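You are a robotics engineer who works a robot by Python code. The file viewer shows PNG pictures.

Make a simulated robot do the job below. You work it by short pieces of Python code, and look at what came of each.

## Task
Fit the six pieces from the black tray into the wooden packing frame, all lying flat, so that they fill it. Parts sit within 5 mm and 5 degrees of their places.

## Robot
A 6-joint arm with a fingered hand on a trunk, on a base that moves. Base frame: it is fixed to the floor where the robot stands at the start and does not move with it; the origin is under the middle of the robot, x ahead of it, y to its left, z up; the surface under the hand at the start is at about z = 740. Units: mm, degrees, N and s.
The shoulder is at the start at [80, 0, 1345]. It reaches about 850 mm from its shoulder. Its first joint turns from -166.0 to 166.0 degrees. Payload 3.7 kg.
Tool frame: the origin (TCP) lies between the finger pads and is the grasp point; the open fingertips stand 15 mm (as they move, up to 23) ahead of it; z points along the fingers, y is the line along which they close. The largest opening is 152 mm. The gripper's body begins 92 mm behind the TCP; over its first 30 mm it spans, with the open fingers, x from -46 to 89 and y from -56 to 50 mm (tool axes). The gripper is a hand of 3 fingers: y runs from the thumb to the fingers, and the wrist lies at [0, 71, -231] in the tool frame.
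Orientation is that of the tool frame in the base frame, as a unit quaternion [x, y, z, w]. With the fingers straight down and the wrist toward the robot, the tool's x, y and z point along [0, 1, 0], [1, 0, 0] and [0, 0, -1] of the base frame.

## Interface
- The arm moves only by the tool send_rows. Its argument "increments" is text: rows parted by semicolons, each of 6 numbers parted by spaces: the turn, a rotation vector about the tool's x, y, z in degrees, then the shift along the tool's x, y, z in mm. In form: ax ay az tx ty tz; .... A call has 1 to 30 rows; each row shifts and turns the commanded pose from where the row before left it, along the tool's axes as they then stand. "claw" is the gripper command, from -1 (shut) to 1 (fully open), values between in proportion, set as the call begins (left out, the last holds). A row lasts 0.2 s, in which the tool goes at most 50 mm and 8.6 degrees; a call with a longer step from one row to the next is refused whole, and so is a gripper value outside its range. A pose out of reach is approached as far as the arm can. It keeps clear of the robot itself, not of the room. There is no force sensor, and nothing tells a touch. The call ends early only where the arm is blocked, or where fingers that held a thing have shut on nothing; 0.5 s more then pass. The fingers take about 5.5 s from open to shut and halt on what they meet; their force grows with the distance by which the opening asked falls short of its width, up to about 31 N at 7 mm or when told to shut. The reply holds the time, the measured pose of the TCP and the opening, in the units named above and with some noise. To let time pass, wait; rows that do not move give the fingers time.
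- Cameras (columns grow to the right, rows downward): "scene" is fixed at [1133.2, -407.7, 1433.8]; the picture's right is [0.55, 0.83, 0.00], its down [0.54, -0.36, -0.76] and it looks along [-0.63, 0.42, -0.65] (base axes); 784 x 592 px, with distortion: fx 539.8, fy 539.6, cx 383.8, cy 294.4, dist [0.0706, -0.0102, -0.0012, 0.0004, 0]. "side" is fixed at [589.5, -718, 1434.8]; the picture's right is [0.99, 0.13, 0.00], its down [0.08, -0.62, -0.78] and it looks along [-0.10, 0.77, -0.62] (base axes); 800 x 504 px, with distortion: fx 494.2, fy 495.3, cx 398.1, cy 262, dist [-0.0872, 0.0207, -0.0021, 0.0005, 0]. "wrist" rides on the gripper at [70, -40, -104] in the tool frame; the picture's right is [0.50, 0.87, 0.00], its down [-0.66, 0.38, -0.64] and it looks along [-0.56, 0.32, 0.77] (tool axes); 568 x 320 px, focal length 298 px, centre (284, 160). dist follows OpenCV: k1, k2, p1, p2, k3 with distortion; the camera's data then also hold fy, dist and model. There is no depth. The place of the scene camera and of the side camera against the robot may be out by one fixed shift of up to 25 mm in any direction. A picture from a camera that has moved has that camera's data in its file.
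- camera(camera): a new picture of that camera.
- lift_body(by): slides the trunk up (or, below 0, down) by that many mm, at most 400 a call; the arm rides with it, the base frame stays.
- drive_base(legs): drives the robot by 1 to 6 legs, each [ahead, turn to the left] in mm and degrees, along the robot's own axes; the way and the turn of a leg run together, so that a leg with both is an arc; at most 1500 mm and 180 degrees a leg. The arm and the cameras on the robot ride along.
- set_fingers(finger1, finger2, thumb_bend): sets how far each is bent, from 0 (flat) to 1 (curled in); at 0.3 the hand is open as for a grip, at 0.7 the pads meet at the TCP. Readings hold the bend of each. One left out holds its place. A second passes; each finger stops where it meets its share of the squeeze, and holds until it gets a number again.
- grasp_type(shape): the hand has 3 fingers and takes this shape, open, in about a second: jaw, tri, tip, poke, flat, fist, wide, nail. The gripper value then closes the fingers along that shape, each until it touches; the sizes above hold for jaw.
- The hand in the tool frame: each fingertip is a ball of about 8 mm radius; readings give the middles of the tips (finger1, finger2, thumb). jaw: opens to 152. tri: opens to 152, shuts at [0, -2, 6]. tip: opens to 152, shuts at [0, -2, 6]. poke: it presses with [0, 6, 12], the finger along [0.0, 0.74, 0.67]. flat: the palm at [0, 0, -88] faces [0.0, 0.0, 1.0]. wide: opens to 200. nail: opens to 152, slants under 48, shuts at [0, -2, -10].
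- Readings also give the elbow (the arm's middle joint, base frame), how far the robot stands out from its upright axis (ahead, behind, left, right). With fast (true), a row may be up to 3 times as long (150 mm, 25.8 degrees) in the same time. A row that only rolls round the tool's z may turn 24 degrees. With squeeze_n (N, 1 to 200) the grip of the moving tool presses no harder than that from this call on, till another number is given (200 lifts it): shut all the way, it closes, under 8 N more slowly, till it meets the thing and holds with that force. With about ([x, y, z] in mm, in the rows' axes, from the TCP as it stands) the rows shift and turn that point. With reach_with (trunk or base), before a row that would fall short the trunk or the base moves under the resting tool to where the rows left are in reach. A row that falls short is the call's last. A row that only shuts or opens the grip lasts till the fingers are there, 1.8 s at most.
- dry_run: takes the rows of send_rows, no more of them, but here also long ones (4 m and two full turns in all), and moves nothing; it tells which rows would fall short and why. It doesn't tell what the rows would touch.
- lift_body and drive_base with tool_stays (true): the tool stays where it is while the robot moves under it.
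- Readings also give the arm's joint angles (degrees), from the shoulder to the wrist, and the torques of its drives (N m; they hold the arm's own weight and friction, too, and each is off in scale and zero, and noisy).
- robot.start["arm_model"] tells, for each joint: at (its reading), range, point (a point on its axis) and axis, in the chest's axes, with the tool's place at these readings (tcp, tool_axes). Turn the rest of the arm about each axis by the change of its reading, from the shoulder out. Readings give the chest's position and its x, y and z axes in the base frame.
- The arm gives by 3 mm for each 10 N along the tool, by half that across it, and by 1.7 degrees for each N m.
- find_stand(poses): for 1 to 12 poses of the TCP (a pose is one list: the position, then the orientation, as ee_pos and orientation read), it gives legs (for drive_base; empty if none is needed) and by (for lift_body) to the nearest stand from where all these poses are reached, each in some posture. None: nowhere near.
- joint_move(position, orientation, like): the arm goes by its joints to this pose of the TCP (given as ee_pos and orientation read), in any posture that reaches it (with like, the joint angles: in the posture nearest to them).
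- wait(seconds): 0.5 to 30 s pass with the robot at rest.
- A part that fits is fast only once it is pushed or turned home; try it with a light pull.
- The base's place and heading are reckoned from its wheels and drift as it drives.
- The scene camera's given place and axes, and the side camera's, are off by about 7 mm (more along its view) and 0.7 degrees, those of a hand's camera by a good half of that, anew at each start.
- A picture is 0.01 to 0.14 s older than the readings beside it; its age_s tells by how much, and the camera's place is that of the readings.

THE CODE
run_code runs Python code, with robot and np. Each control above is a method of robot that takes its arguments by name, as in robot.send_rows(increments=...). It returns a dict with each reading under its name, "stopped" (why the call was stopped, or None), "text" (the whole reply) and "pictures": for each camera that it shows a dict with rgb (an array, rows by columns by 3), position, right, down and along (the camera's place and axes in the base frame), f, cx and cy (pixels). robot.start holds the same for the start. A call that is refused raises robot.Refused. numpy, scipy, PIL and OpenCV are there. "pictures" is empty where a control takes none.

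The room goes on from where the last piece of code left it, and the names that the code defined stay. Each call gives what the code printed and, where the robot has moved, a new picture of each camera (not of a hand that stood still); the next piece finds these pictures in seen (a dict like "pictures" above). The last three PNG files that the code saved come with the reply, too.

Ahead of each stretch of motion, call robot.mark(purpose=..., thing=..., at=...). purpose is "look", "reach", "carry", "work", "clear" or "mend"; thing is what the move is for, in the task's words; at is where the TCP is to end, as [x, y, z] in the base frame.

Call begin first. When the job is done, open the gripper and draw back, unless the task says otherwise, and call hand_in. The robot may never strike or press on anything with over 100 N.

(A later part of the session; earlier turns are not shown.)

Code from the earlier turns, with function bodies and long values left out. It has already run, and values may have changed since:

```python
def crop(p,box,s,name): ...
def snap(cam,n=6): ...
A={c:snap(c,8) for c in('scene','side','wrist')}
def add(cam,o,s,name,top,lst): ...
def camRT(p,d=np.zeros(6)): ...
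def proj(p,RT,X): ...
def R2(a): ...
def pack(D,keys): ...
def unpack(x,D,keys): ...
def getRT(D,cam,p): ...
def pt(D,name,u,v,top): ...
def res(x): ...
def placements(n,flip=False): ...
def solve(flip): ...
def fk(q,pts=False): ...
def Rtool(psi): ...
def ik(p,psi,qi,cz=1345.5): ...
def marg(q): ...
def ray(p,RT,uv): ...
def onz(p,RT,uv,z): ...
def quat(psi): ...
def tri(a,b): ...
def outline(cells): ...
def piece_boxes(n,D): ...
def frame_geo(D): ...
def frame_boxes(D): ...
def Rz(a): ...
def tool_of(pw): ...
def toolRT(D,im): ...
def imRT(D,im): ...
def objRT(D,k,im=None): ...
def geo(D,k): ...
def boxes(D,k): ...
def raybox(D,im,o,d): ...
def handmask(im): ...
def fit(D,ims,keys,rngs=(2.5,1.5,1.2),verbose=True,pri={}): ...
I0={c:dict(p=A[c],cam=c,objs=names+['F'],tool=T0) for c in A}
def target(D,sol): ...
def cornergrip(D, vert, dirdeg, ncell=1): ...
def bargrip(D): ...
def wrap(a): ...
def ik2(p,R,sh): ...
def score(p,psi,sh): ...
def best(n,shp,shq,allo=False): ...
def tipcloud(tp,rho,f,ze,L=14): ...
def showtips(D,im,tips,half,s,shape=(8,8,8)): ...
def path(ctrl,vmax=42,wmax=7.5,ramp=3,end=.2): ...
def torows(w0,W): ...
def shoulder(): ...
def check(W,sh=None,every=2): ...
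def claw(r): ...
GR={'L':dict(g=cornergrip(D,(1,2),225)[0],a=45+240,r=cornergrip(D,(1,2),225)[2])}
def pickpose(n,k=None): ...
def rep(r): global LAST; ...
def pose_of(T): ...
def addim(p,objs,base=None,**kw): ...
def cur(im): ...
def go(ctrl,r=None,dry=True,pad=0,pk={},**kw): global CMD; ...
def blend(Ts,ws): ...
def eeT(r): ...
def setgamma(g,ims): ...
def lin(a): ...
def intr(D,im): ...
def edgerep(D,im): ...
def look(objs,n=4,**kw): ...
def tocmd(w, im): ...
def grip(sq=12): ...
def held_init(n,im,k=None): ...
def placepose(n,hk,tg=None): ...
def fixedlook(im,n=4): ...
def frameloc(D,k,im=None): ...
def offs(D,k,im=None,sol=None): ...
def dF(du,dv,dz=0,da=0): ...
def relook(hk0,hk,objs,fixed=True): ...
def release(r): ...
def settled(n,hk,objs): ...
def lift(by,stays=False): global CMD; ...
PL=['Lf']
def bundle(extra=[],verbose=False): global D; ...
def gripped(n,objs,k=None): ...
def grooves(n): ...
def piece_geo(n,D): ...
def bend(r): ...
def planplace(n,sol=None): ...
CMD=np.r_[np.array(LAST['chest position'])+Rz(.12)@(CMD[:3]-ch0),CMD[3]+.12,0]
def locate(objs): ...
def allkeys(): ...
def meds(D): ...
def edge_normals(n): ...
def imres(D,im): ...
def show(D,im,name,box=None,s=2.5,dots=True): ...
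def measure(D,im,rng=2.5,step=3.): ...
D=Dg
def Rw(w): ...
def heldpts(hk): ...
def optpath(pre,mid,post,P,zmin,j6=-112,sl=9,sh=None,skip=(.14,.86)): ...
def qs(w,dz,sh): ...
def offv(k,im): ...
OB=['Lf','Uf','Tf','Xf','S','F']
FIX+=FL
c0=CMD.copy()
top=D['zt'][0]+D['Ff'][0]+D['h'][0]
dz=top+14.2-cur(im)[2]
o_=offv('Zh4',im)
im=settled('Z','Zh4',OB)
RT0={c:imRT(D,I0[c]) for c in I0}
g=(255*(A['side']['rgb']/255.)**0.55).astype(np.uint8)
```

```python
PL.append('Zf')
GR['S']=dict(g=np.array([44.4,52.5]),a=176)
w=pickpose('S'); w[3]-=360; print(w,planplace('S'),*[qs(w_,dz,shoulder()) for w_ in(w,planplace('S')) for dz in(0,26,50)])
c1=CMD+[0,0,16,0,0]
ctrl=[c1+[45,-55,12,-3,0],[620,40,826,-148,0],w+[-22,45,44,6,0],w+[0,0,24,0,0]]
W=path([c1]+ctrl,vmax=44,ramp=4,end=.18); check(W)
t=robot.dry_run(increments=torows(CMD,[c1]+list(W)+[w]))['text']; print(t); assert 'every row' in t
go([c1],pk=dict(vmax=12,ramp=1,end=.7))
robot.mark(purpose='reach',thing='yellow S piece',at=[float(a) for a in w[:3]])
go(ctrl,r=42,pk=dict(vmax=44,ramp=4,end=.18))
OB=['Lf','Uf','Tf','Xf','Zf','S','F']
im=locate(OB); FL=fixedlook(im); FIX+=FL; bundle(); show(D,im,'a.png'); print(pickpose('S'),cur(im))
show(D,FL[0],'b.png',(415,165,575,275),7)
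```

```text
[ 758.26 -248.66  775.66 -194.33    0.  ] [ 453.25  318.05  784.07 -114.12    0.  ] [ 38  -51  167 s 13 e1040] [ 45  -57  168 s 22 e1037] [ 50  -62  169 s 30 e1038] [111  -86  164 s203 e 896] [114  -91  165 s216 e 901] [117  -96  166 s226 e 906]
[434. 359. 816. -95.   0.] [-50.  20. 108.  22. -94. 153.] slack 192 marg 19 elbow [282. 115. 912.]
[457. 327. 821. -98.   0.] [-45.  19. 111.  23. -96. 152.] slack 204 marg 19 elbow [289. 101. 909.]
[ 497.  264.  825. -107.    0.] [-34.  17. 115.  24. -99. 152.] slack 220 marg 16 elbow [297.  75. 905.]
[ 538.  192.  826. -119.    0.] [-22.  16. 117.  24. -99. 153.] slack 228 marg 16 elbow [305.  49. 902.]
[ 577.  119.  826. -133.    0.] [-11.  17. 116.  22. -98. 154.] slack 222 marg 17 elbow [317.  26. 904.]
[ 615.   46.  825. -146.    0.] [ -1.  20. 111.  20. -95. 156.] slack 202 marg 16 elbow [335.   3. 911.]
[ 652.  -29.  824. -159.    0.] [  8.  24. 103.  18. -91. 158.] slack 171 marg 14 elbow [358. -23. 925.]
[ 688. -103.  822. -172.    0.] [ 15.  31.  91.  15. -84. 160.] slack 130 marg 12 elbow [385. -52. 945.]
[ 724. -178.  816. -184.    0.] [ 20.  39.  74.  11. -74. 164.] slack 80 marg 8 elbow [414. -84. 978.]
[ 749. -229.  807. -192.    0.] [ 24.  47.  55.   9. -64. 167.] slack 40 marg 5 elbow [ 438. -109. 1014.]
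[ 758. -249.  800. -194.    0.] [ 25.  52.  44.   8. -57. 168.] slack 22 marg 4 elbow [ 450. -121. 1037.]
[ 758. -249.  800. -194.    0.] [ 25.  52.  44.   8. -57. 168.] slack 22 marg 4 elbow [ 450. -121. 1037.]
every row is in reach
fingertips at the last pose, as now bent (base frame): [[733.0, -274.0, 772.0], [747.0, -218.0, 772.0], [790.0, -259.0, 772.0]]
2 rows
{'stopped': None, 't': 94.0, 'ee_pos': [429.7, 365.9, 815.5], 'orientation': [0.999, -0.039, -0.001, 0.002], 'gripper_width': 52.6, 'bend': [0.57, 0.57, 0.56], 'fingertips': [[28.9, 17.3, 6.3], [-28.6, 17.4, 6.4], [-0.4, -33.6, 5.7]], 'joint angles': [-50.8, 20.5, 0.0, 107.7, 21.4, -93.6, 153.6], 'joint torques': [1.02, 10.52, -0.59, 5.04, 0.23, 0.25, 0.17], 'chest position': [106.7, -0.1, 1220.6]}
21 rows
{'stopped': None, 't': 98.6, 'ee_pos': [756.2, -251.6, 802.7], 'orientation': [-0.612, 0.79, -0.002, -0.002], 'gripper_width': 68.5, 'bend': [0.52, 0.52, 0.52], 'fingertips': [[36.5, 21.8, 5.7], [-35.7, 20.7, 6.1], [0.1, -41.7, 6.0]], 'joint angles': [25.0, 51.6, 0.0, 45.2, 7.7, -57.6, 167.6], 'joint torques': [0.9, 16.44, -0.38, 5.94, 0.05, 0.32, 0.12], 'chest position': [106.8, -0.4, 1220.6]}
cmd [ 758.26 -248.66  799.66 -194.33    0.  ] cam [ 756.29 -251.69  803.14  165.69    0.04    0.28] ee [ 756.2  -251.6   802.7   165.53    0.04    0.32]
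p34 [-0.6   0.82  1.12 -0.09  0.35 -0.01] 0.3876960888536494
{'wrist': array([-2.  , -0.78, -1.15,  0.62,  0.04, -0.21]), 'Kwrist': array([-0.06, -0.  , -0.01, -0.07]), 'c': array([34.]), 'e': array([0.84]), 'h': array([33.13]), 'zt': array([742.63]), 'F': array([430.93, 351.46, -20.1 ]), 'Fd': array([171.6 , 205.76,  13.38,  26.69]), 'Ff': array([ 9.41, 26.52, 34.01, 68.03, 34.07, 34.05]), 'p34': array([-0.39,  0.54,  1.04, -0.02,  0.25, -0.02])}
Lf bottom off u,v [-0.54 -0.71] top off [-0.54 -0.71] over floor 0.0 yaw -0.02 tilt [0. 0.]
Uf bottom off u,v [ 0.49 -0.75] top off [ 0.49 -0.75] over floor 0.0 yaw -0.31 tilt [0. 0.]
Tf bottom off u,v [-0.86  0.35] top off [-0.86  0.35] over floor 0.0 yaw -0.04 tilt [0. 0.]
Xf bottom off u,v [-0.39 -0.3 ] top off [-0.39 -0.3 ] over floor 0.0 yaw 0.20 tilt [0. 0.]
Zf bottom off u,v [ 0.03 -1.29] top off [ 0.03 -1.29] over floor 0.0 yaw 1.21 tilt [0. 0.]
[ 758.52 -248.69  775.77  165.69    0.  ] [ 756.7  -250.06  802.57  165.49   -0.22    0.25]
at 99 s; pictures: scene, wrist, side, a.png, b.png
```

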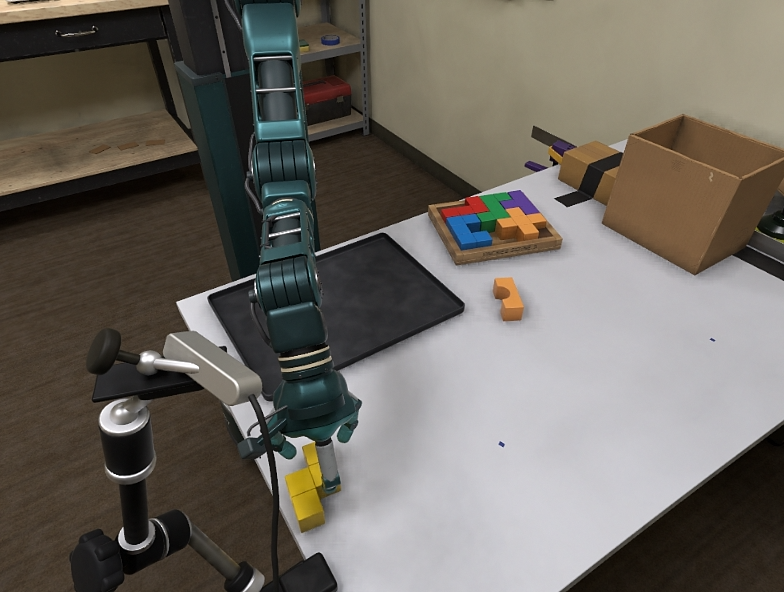

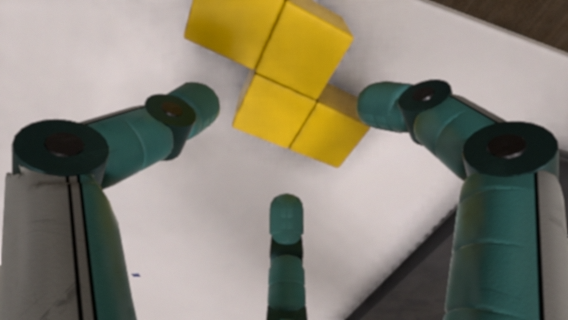

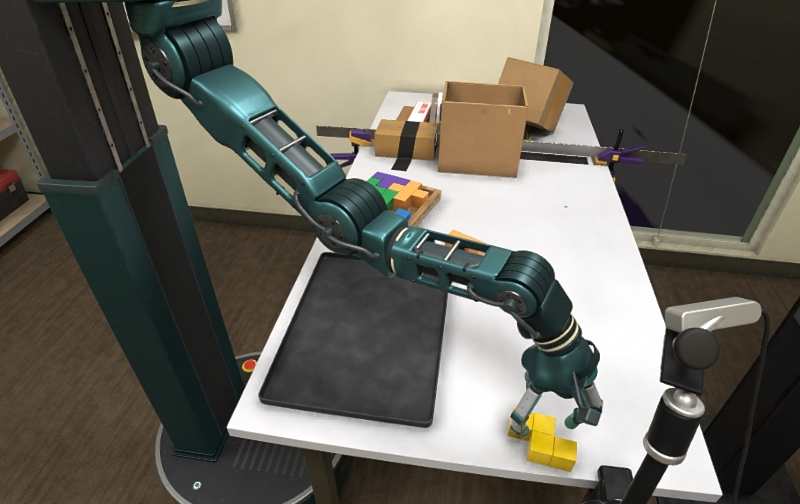

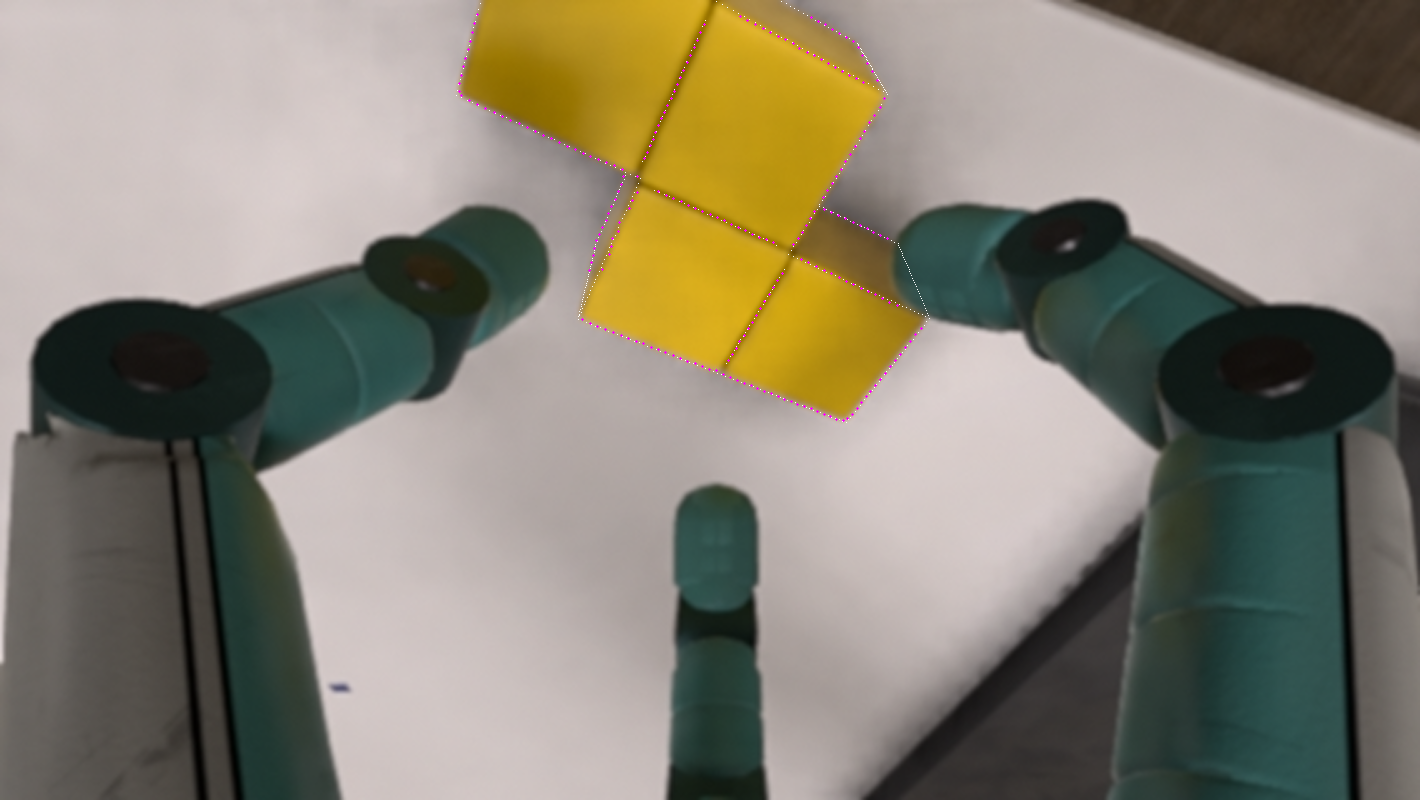

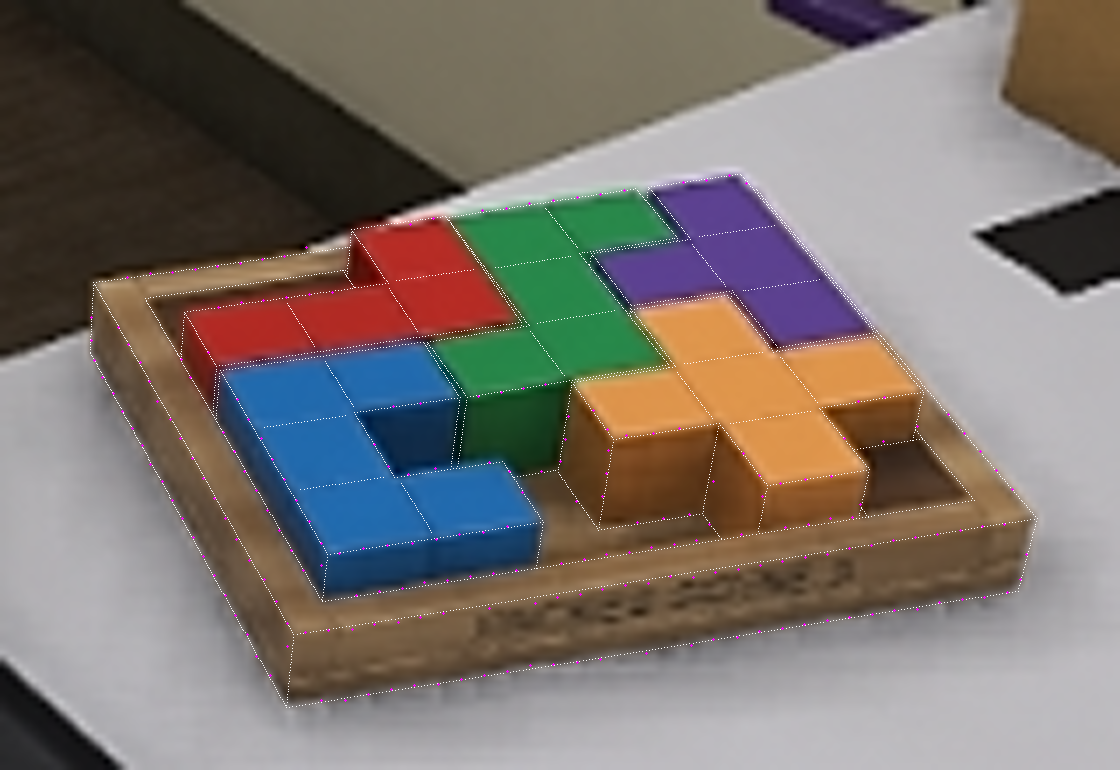

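```python
w=tocmd(pickpose('S'),im)+[0,0,1.1,-360,0]; print(w,CMD)
go([w+[0,0,13,0,0],w],pk=dict(vmax=11,ramp=2,end=.3))
grip(12)
OB=['Lf','Uf','Tf','Xf','Zf','F']
im=gripped('S',OB); print(cur(im)); w=placepose('S','Sh0'); print(w,qs(w,14,shoulder()),qs(w,45,shoulder()))
```

```text
[ 760.08 -247.3   773.96 -194.14    0.  ] [ 758.26 -248.66  799.66 -194.33    0.  ]
5 rows
{'stopped': None, 't': 99.9, 'ee_pos': [760.2, -248.3, 776.2], 'orientation': [-0.613, 0.79, -0.001, -0.002], 'gripper_width': 68.5, 'bend': [0.52, 0.52, 0.52], 'fingertips': [[36.5, 21.8, 5.7], [-35.7, 20.7, 6.1], [0.1, -41.7, 6.0]], 'joint angles': [24.6, 53.1, 0.0, 36.5, 8.2, -50.3, 166.7], 'joint torques': [0.03, 17.87, -0.63, 6.12, 0.02, 0.43, 0.2], 'chest position': [106.8, -0.3, 1220.6]}
{'stopped': None, 't': 102.3, 'ee_pos': [760.4, -248.6, 776.5], 'orientation': [-0.613, 0.79, -0.003, -0.003], 'gripper_width': 41.7, 'bend': [0.58, 0.64, 0.58], 'fingertips': [[26.8, 16.3, 5.8], [-17.9, 10.5, 5.3], [0.8, -28.4, 5.8]], 'joint angles': [24.6, 53.1, 0.0, 36.6, 8.1, -50.3, 166.7], 'joint torques': [0.11, 17.25, -0.58, 6.01, -0.01, 0.45, 0.2], 'chest position': [106.8, -0.4, 1220.6]}
cmd [ 760.08 -247.3   773.96 -194.14    0.  ] cam [ 760.04 -249.14  776.04  165.76    0.08    0.34] ee [ 760.4  -248.6   776.5   165.62    0.06    0.48]
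[-56.15  42.09 -85.95   0.29   0.     0.  ] -> [-58.01  41.42 -86.41  -0.12  -0.27  -1.32] [ 0. -0.  0.  0.  0.  0.] 0.4442689512706057
[ 760.15 -248.44  775.28  165.64    0.04    0.23]
[ 451.54  319.16  785.73 -113.69    0.  ] [113  -89  165 s211 e 899] [117  -95  166 s225 e 905]
at 102 s; pictures: scene, wrist, side, a.png
```

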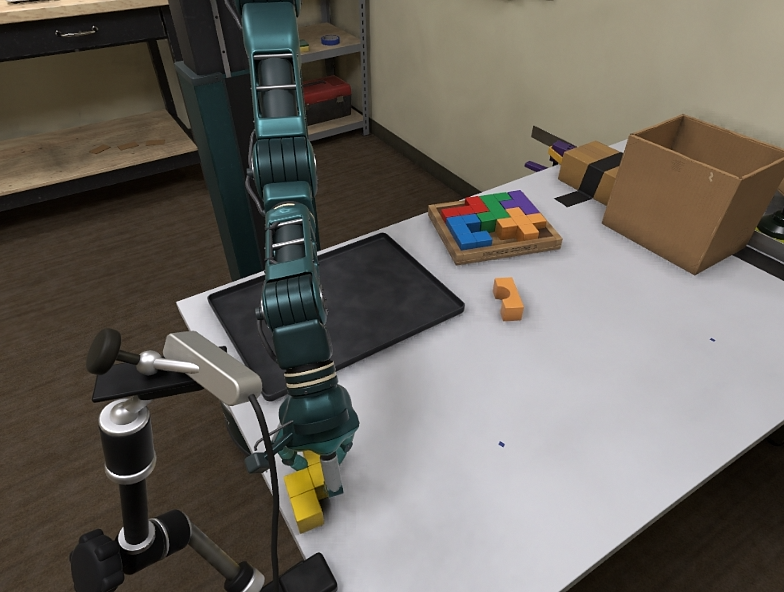

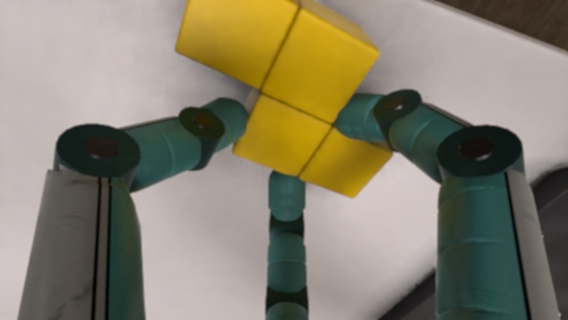

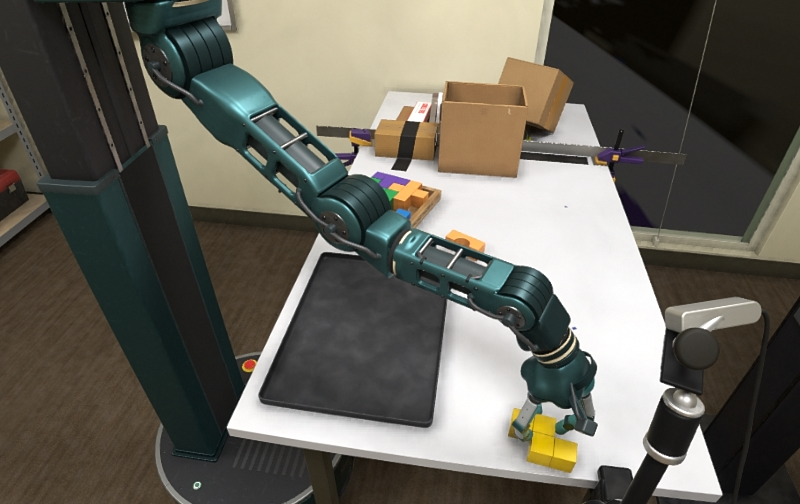

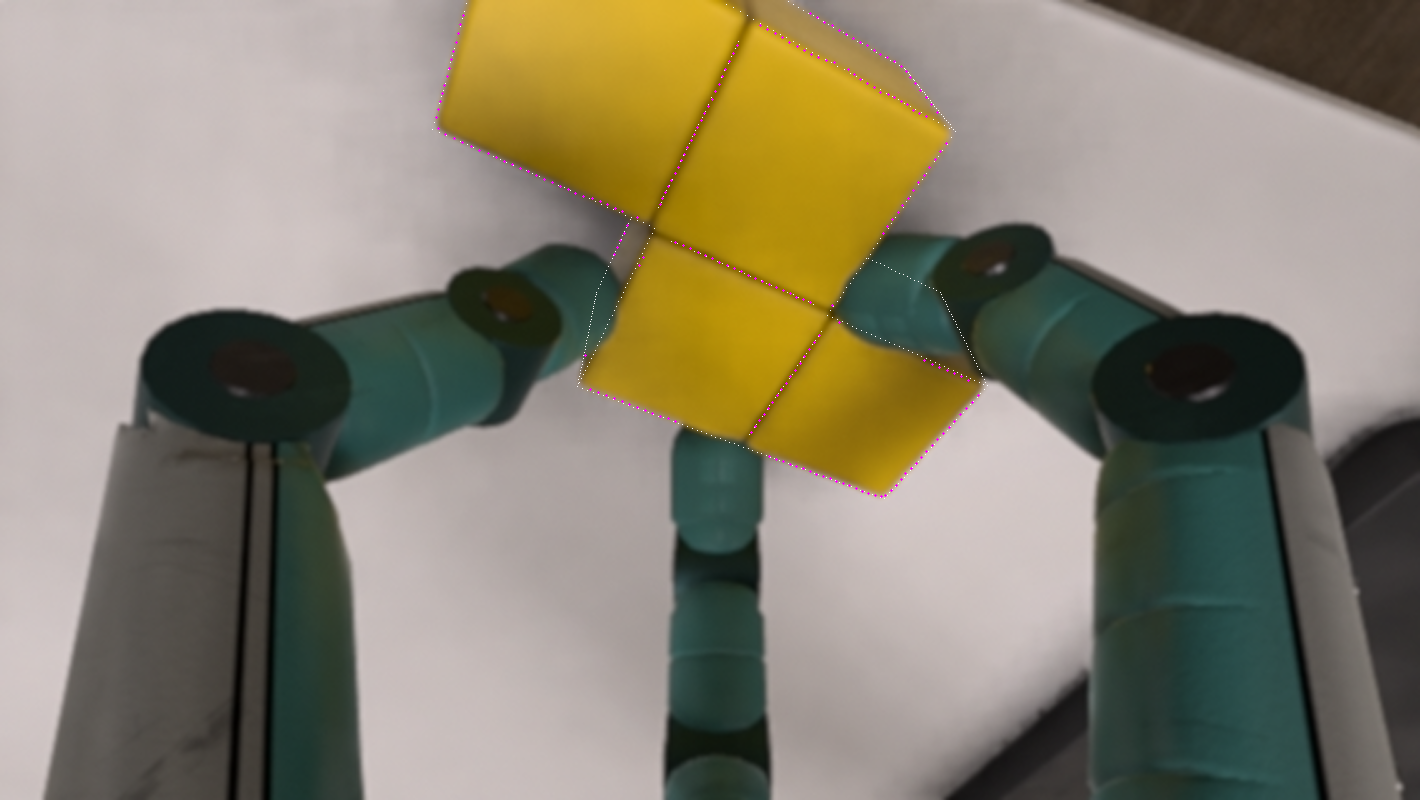

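```python
w=w+[-.4,-.9,-.6,.2,0]+dF(.7,-.4)
robot.mark(purpose='carry',thing='yellow S piece',at=[float(a) for a in w[:3]+[0,0,14]])
c0=CMD.copy(); ctrl=[c0+[0,0,30,0,0],c0+[-35,70,54,11,0],[615,70,836,-148,0],w+[28,-45,52,-6,0],w+[0,0,50,0,0],w+[0,0,41,0,0]]
check(path([CMD]+ctrl,vmax=38,ramp=4,end=.14))
go(ctrl,pk=dict(vmax=38,ramp=4,end=.14))
im,FL=relook('Sh0','Sh1',OB)
FIX+=FL; bundle(); offs(D,'Sh1',im)
show(D,FL[0],'b.png',(415,165,575,275),7)
```

```text
[ 760. -247.  779. -194.    0.] [ 24.  53.  38.   8. -52. 167.] slack 14 marg 5 elbow [ 453. -121. 1041.]
[ 752. -232.  806. -192.    0.] [ 24.  48.  53.   9. -62. 167.] slack 35 marg 5 elbow [ 442. -112. 1020.]
[ 725. -176.  823. -183.    0.] [ 20.  40.  74.  11. -75. 164.] slack 81 marg 8 elbow [417. -85. 981.]
[ 696. -111.  829. -174.    0.] [ 15.  33.  89.  14. -84. 162.] slack 125 marg 10 elbow [393. -56. 952.]
[ 666.  -45.  832. -164.    0.] [  9.  27. 100.  15. -90. 161.] slack 162 marg 11 elbow [371. -29. 933.]
[ 635.   19.  834. -155.    0.] [  1.  23. 108.  17. -94. 160.] slack 192 marg 12 elbow [351.  -4. 919.]
[ 602.   83.  835. -146.    0.] [ -7.  19. 115.  17. -97. 161.] slack 217 marg 11 elbow [331.  18. 910.]
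[ 565.  145.  836. -137.    0.] [-17.  17. 119.  16. -98. 162.] slack 234 marg 10 elbow [313.  38. 904.]
[ 525.  205.  837. -129.    0.] [-27.  15. 121.  15. -99. 164.] slack 243 marg 8 elbow [298.  57. 901.]
[ 485.  265.  837. -121.    0.] [-38.  16. 121.  14. -98. 165.] slack 241 marg 7 elbow [287.  78. 902.]
[ 459.  306.  835. -115.    0.] [-45.  17. 118.  13. -97. 166.] slack 231 marg 6 elbow [281.  94. 904.]
[ 452.  318.  826. -113.    0.] [-47.  17. 116.  12. -95. 166.] slack 224 marg 6 elbow [276.  96. 904.]
[ 452.  318.  826. -113.    0.] [-47.  17. 116.  12. -95. 166.] slack 224 marg 6 elbow [276.  96. 904.]
23 rows
{'stopped': None, 't': 107.4, 'ee_pos': [453.2, 318.2, 827.7], 'orientation': [0.978, -0.207, -0.001, 0.003], 'gripper_width': 41.6, 'bend': [0.58, 0.64, 0.58], 'fingertips': [[26.4, 15.9, 5.5], [-17.9, 10.5, 5.3], [0.8, -28.4, 5.8]], 'joint angles': [-46.5, 17.1, 0.0, 116.1, 12.4, -95.1, 165.9], 'joint torques': [1.09, 9.9, -0.37, 5.75, 0.05, 0.54, 0.13], 'chest position': [106.9, -0.1, 1220.6]}
cmd [ 451.66  317.65  826.13 -113.49    0.  ] cam [ 452.99  318.58  826.99 -113.94   -0.11   -0.01] ee [ 453.2   318.2   827.7  -113.9    -0.36   -0.04]
Sh1 bottom off u,v [ 2.28 -1.37] top off [ 3.14 -1.12] over floor 39.9 yaw -0.21 tilt [-0.43  1.49]
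Sh1 bottom off u,v [ 2.23 -1.37] top off [ 3.12 -1.12] over floor 39.9 yaw -0.20 tilt [-0.44  1.54]
Sh1 [-57.6   41.73 -86.41  -0.73   0.5   -1.29] p36 [ 0.32 -0.78 -0.43  0.17  0.14 -0.04] tool [ 453.97  317.69  826.39 -113.89   -0.03   -0.21]
{'wrist': array([-1.96, -0.72, -1.23,  0.61,  0.04, -0.21]), 'Kwrist': array([-0.05, -0.01,  0.02, -0.08]), 'c': array([34.]), 'e': array([0.83]), 'h': array([33.15]), 'zt': array([742.74]), 'F': array([430.94, 351.45, -20.09]), 'Fd': array([171.6 , 205.78,  13.38,  26.68]), 'Ff': array([ 9.4 , 26.51, 34.01, 68.09, 34.07, 34.03]), 'p36': array([ 0.29, -0.69, -0.36,  0.14,  0.13, -0.04])}
Lf bottom off u,v [-0.54 -0.73] top off [-0.54 -0.73] over floor -0.0 yaw -0.01 tilt [0. 0.]
Uf bottom off u,v [ 0.47 -0.77] top off [ 0.47 -0.77] over floor -0.0 yaw -0.32 tilt [0. 0.]
Tf bottom off u,v [-0.81  0.33] top off [-0.81  0.33] over floor -0.0 yaw 0.07 tilt [0. 0.]
Xf bottom off u,v [-0.4  -0.28] top off [-0.4  -0.28] over floor -0.0 yaw 0.19 tilt [0. 0.]
Zf bottom off u,v [ 0.03 -1.23] top off [ 0.03 -1.23] over floor -0.0 yaw 1.15 tilt [0. 0.]
Sh1 bottom off u,v [ 2.22 -1.36] top off [ 3.1  -1.09] over floor 40.0 yaw -0.20 tilt [-0.47  1.53]
at 107 s; pictures: scene, wrist, side, a.png, b.png
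```

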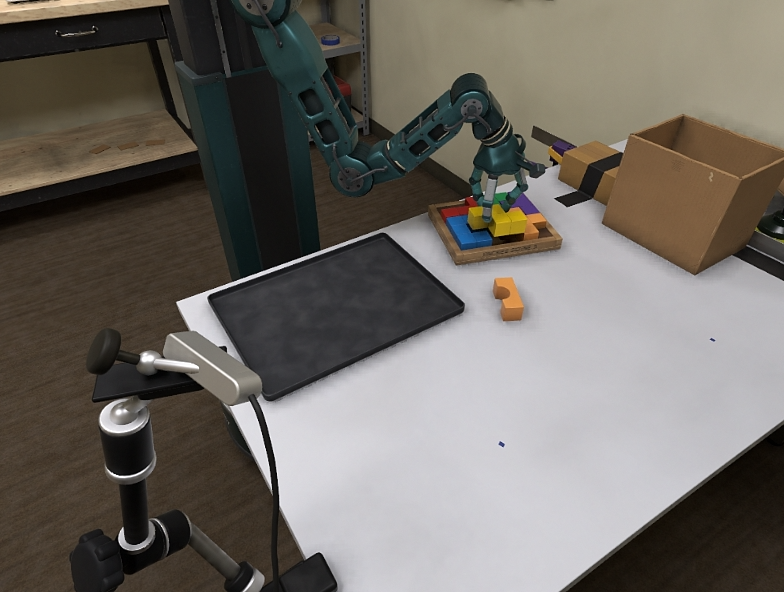

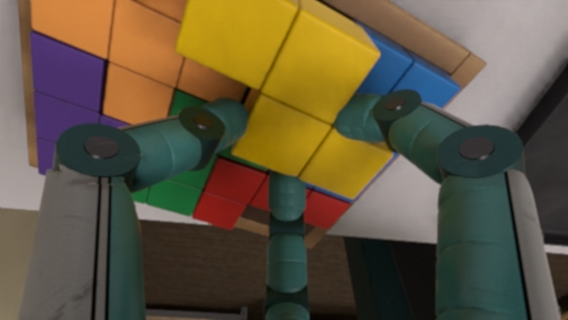

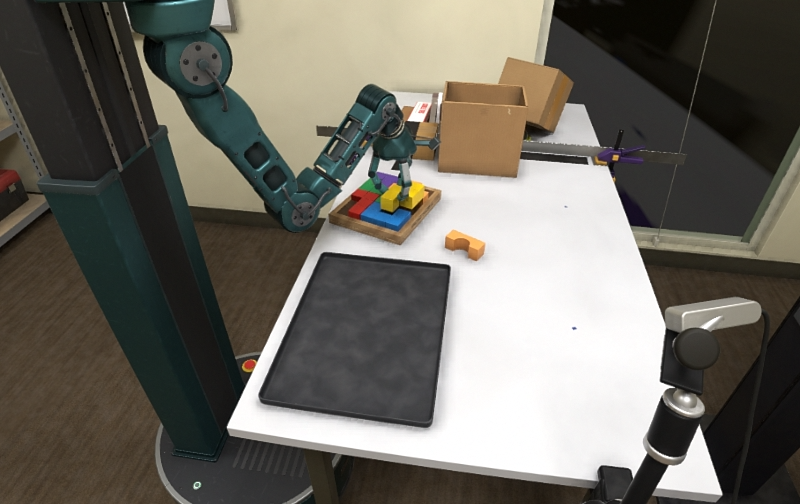

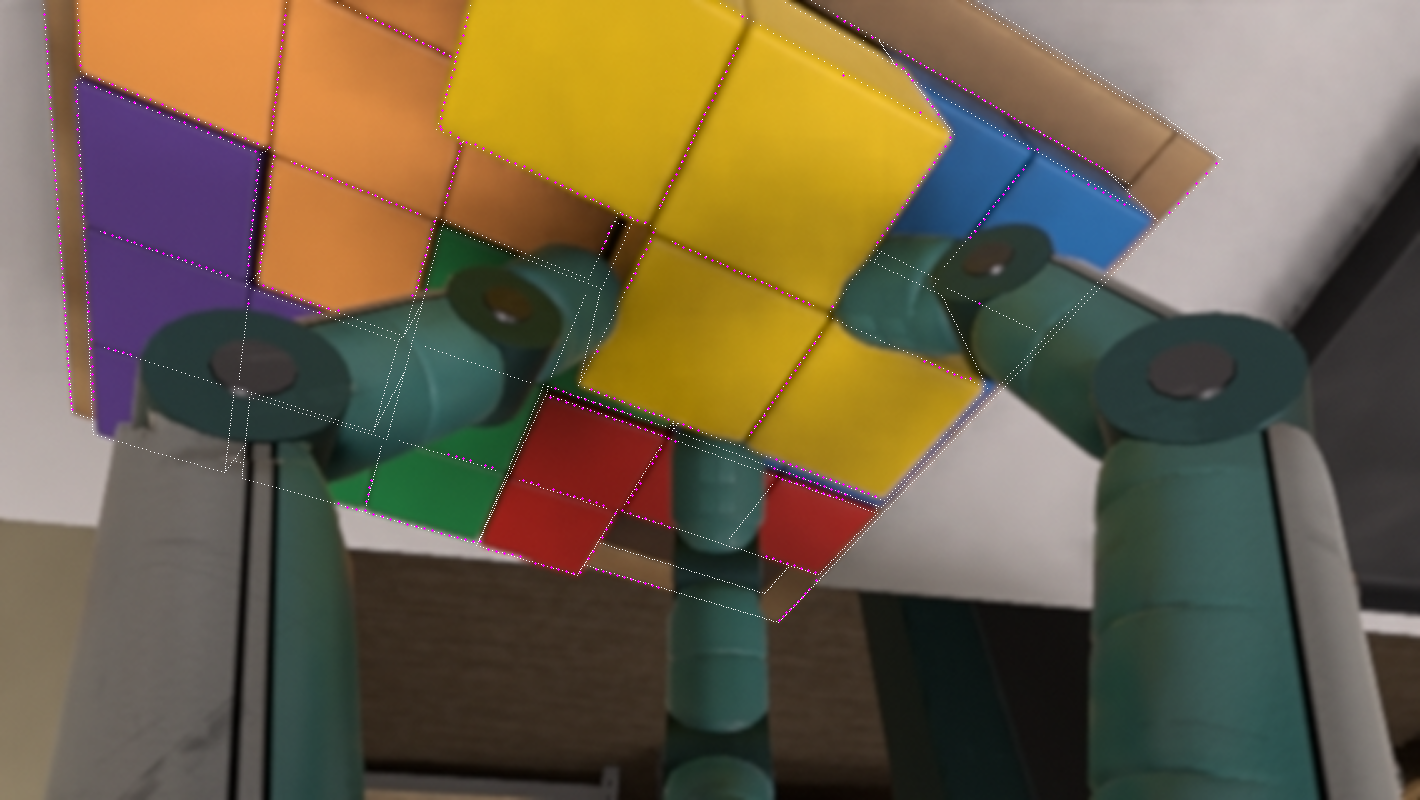

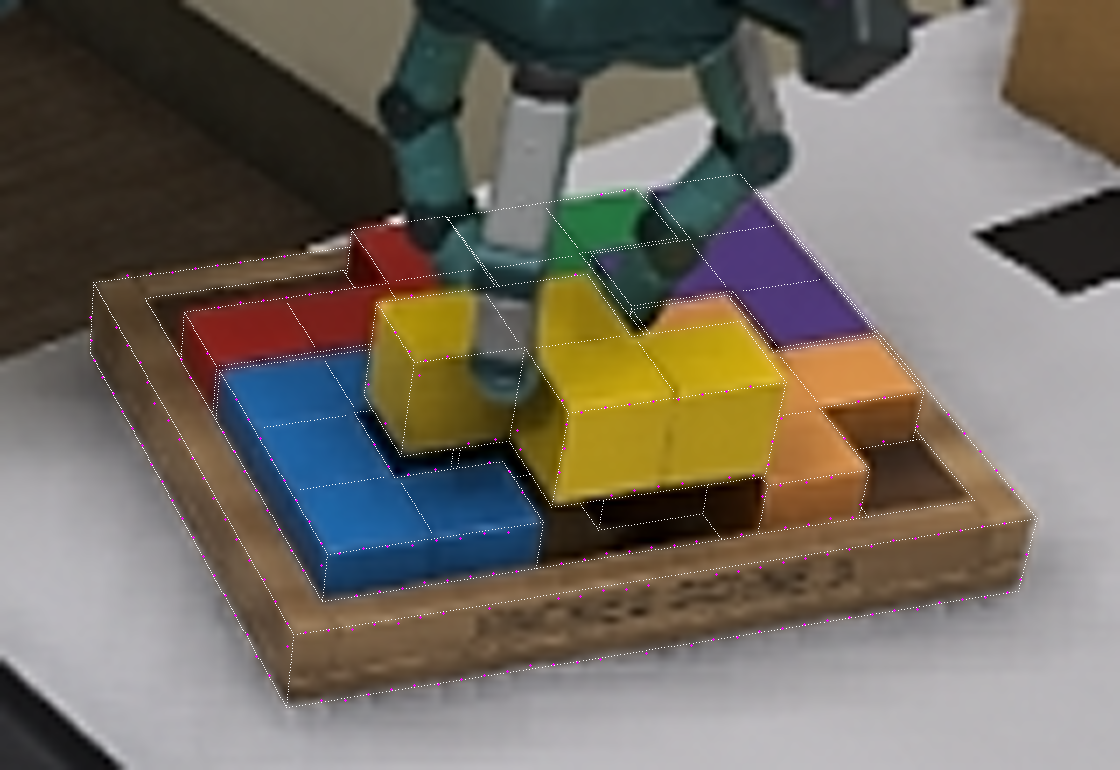

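```python
c0=CMD.copy()
go([c0+dF(-1.5,.8,-4.2,.2)],pk=dict(vmax=2.5,ramp=1,end=.7))
im,FL=relook('Sh1','Sh2',OB,fixed=False); o_=offv('Sh2',im)
assert 0<o_[0]<1.6 and -1.5<o_[1]<.6 and abs(o_[3])<.5
go([CMD+dF(0,0,-5),CMD+dF(.4-o_[0],-.5-o_[1],21.5-o_[2])],pk=dict(vmax=4,ramp=2,end=.4))
im,FL=relook('Sh2','Sh3',OB,fixed=False); o_=offv('Sh3',im)
```

```text
3 rows
{'stopped': None, 't': 108.5, 'ee_pos': [449.9, 319.1, 822.5], 'orientation': [0.979, -0.203, -0.001, 0.002], 'gripper_width': 41.6, 'bend': [0.58, 0.64, 0.58], 'fingertips': [[26.4, 15.9, 5.5], [-17.9, 10.5, 5.3], [0.8, -28.4, 5.8]], 'joint angles': [-46.9, 16.7, 0.0, 115.5, 12.5, -94.2, 165.6], 'joint torques': [0.73, 10.38, -0.58, 4.78, 0.08, 0.46, 0.14], 'chest position': [106.7, -0.0, 1220.6]}
cmd [ 450.52  318.91  821.93 -113.29    0.  ] cam [ 450.92  319.2   821.8  -113.35   -0.36   -0.12] ee [ 449.9   319.1   822.5  -113.43   -0.25   -0.07]
Sh2 bottom off u,v [-0.25 -0.15] top off [ 0.47 -0.01] over floor 35.5 yaw 0.15 tilt [-0.24  1.23]
Sh2 [-57.55  41.79 -86.49  -0.64   0.21  -0.99] p37 [ 0.16  0.06 -0.15  0.13  0.13  0.01] tool [ 451.84  319.49  821.91 -113.45   -0.1    -0.22]
Traceback (most recent call last):
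  File "code57", line 5, in <module>
    assert 0<o_[0]<1.6 and -1.5<o_[1]<.6 and abs(o_[3])<.5
           ^^^^^^^^^^^^^^^^^^^^^^^^^^^^^^^^^^^^^^^^^^^^^^^
AssertionError
at 108 s; pictures: scene, wrist, side, a.png
```

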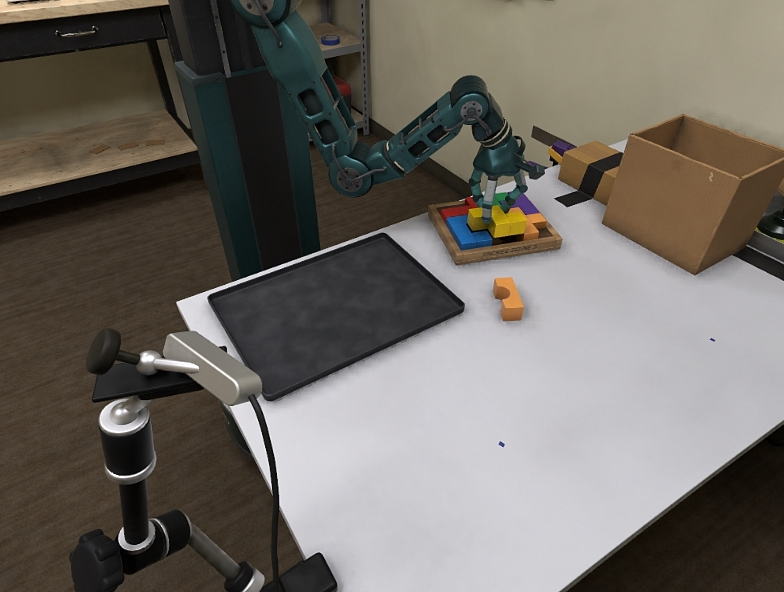

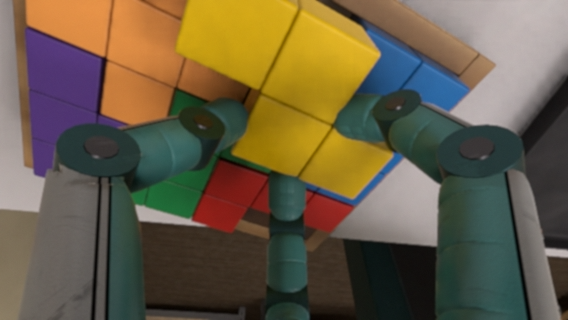

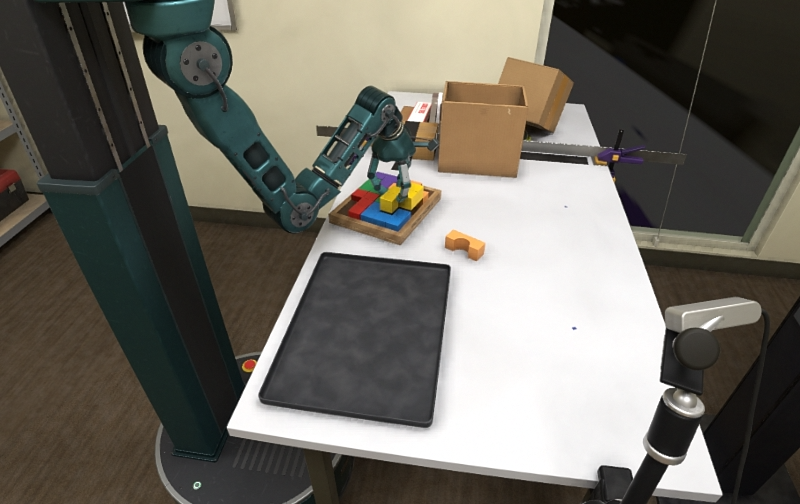

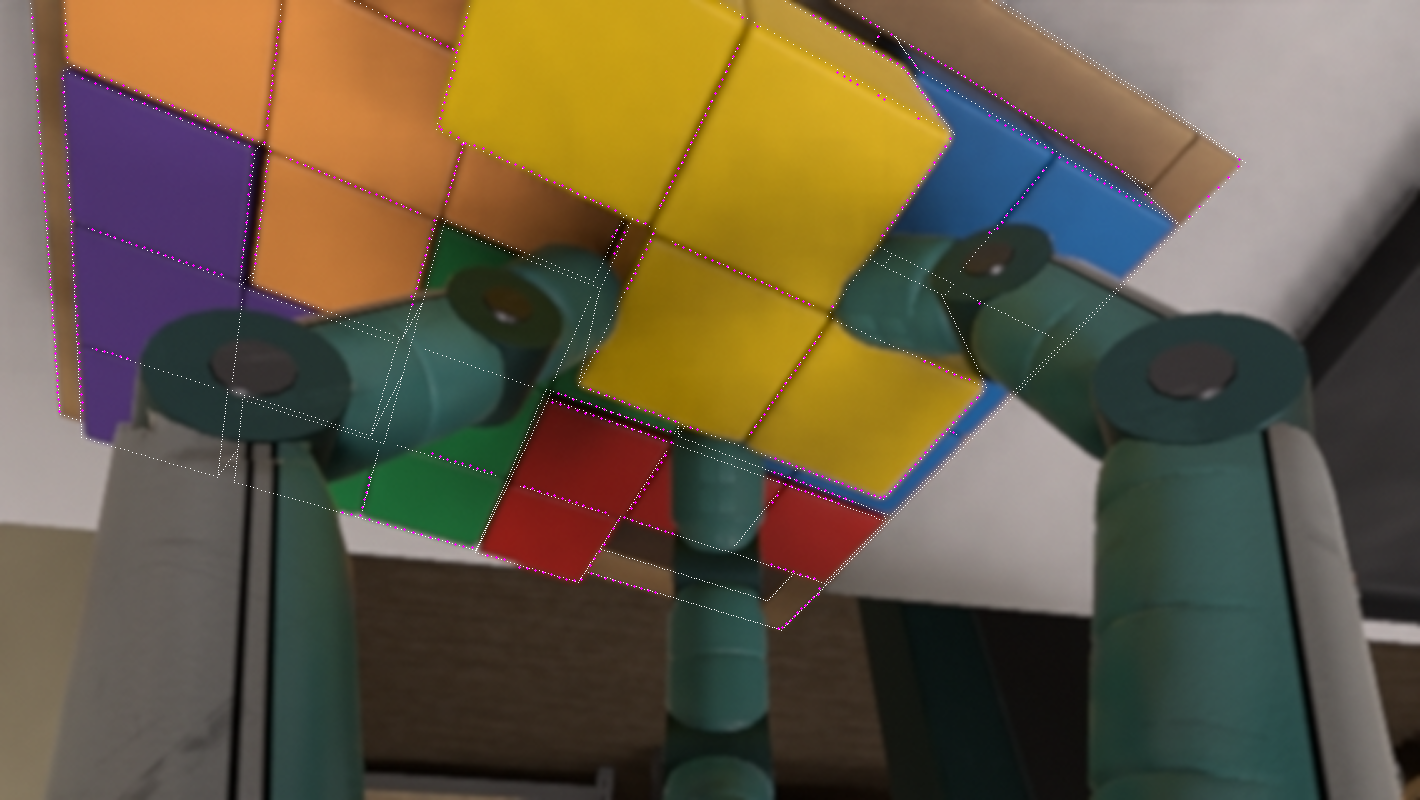

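```python
c0=CMD.copy()
W=[c0+dF(.7,-.3,-.6,-.1),c0+dF(.75,-.3,-1.8,-.1),c0+dF(.75,-.3,-4,-.1),c0+dF(.75,-.3,-7,-.1),c0+dF(.7,-.3,-11,-.1),c0+dF(.65,-.3,-14,-.1)]
o=robot.send_rows(increments=torows(CMD,W)); CMD=W[-1]; rep(o)
im,FL=relook('Sh2','Sh3',OB,fixed=False); o_=offv('Sh3',im)
```

```text
{'stopped': None, 't': 110.2, 'ee_pos': [451.3, 318.0, 809.8], 'orientation': [0.979, -0.203, -0.001, 0.002], 'gripper_width': 41.6, 'bend': [0.58, 0.64, 0.58], 'fingertips': [[26.4, 15.9, 5.5], [-17.9, 10.5, 5.3], [0.8, -28.4, 5.8]], 'joint angles': [-46.6, 15.3, 0.0, 114.2, 12.6, -91.6, 164.9], 'joint torques': [0.45, 9.76, -0.87, 5.24, 0.09, 0.48, 0.18], 'chest position': [106.7, -0.0, 1220.6]}
cmd [ 451.03  318.41  807.93 -113.39    0.  ] cam [ 451.22  317.82  809.12 -113.35   -0.34   -0.07] ee [ 451.3   318.    809.8  -113.43   -0.25   -0.07]
Sh3 bottom off u,v [ 0.72 -1.73] top off [ 1.43 -1.55] over floor 22.2 yaw 0.10 tilt [-0.31  1.23]
Sh3 [-57.48  41.86 -86.57  -0.6    0.3   -1.09] p38 [-0.15 -0.78 -0.27  0.1   0.05  0.08] tool [ 452.23  317.72  808.54 -113.43   -0.09   -0.13]
at 110 s; pictures: scene, wrist, side, a.png
```

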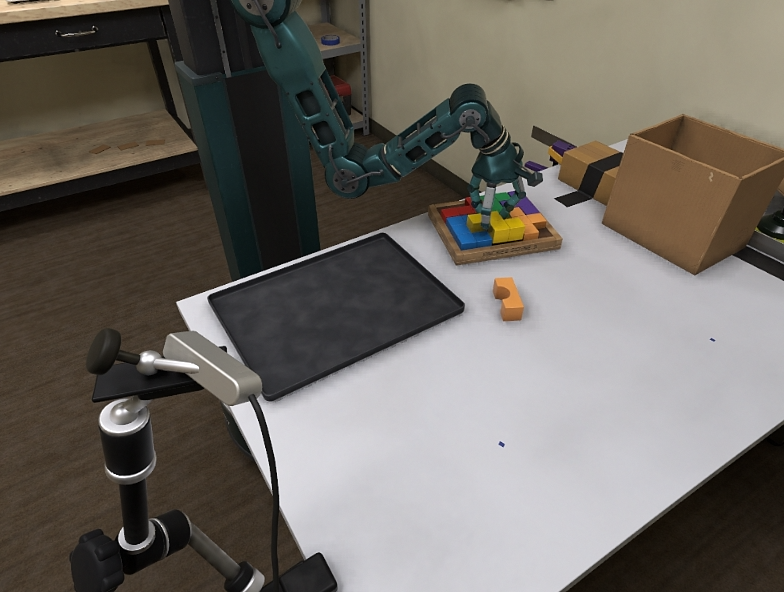

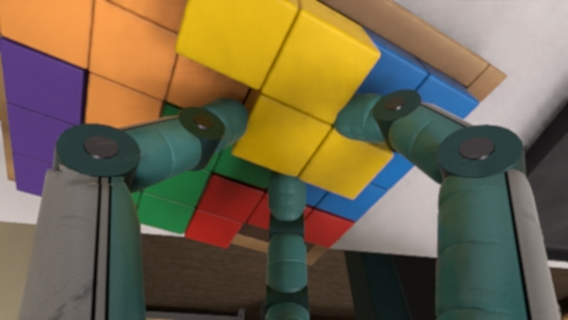

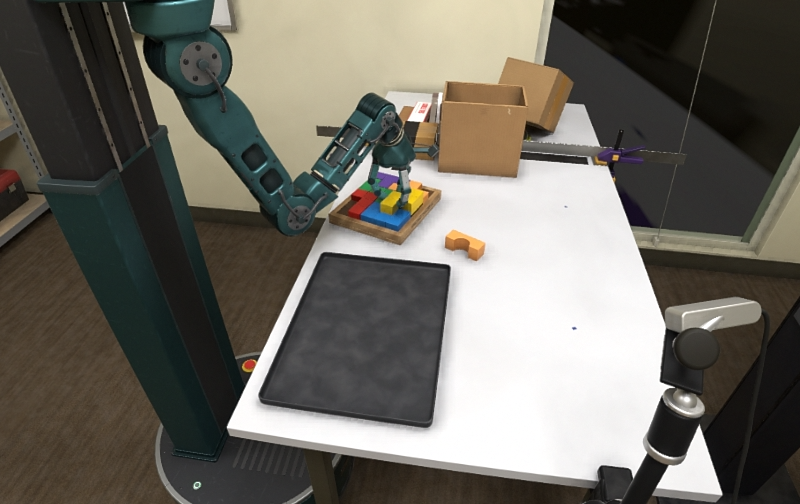

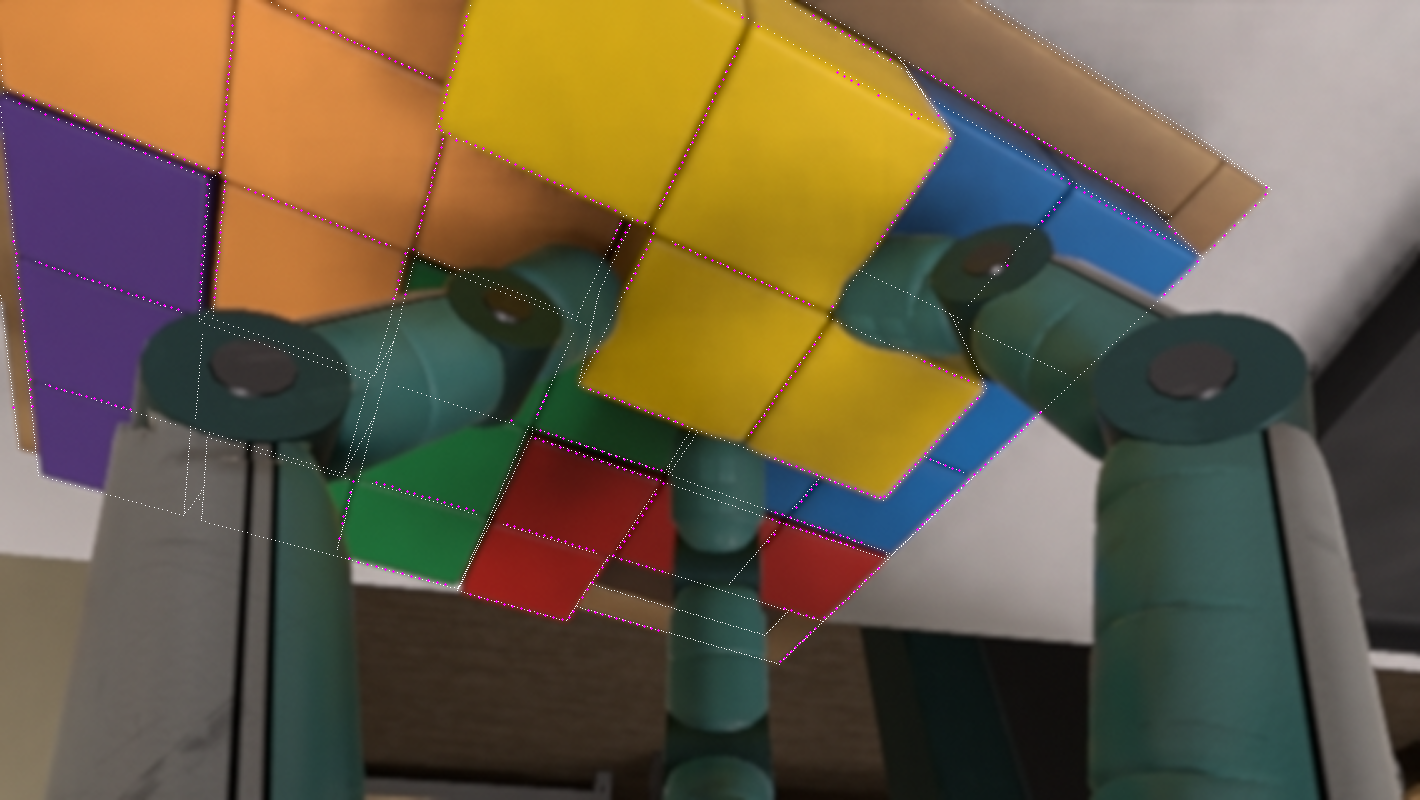

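```python
top=D['zt'][0]+D['Ff'][0]+D['h'][0]; dz=top+13.4-cur(im)[2]; print(dz)
go([CMD+dF(-.6,.6,-3),CMD+dF(-.6,.7,dz)],pk=dict(vmax=3,ramp=1,end=.6))
im,FL=relook('Sh3','Sh4',OB,fixed=False); o_=offv('Sh4',im)
assert o_[2]<15 and abs(D['Sh4'][5]-D['Sh3'][5])<1.2
robot.mark(purpose='clear',thing='yellow S piece',at=[float(a) for a in CMD[:3]+[30,-110,110]])
release(36)
im=settled('S','Sh4',OB)
```

```text
-9.850570897997613
5 rows
{'stopped': None, 't': 111.7, 'ee_pos': [451.5, 318.8, 800.5], 'orientation': [0.979, -0.203, -0.002, 0.002], 'gripper_width': 41.6, 'bend': [0.58, 0.64, 0.58], 'fingertips': [[26.4, 15.9, 5.5], [-17.9, 10.5, 5.3], [0.8, -28.4, 5.8]], 'joint angles': [-46.6, 14.7, 0.0, 112.9, 12.7, -89.6, 164.5], 'joint torques': [0.86, 9.96, -0.31, 5.54, -0.45, 0.54, 0.03], 'chest position': [106.4, -0.0, 1220.6]}
cmd [ 450.71  319.27  798.08 -113.39    0.  ] cam [ 451.5   317.58  800.12 -113.36   -0.09   -0.13] ee [ 451.5   318.8   800.5  -113.43   -0.27   -0.18]
Sh4 bottom off u,v [ 0.15 -0.48] top off [ 1.08 -0.24] over floor 13.0 yaw 0.22 tilt [-0.41  1.62]
Sh4 [-57.46  41.78 -86.49  -0.54   0.38  -1.49] p39 [ 0.04 -0.04  0.08 -0.01  0.02  0.13] tool [ 452.42  318.99  799.43 -113.38   -0.12   -0.1 ]
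{'stopped': None, 't': 113.1, 'ee_pos': [451.6, 318.9, 800.6], 'orientation': [0.979, -0.203, 0.0, 0.002], 'gripper_width': 57.2, 'bend': [0.55, 0.56, 0.55], 'fingertips': [[31.4, 17.6, 6.5], [-31.0, 17.9, 5.6], [0.6, -35.8, 5.8]], 'joint angles': [-46.8, 14.7, 0.0, 113.0, 12.5, -89.6, 164.5], 'joint torques': [0.1, 8.87, -0.27, 4.99, 0.1, 0.43, 0.26], 'chest position': [106.7, -0.2, 1220.6]}
cmd [ 450.71  319.27  798.08 -113.39    0.  ] cam [ 451.58  317.69  800.29 -113.38   -0.1    -0.01] ee [ 451.6   318.9   800.6  -113.43   -0.22    0.05]
Sf bottom off u,v [ 0.1  -1.35] top off [ 0.1  -1.35] over floor -0.0 yaw 0.07 tilt [0. 0.]
[ 452.55  319.12  799.54 -113.37   -0.18    0.03] 0.4144729617236621
at 113 s; pictures: scene, wrist, side, a.png, b.png
```

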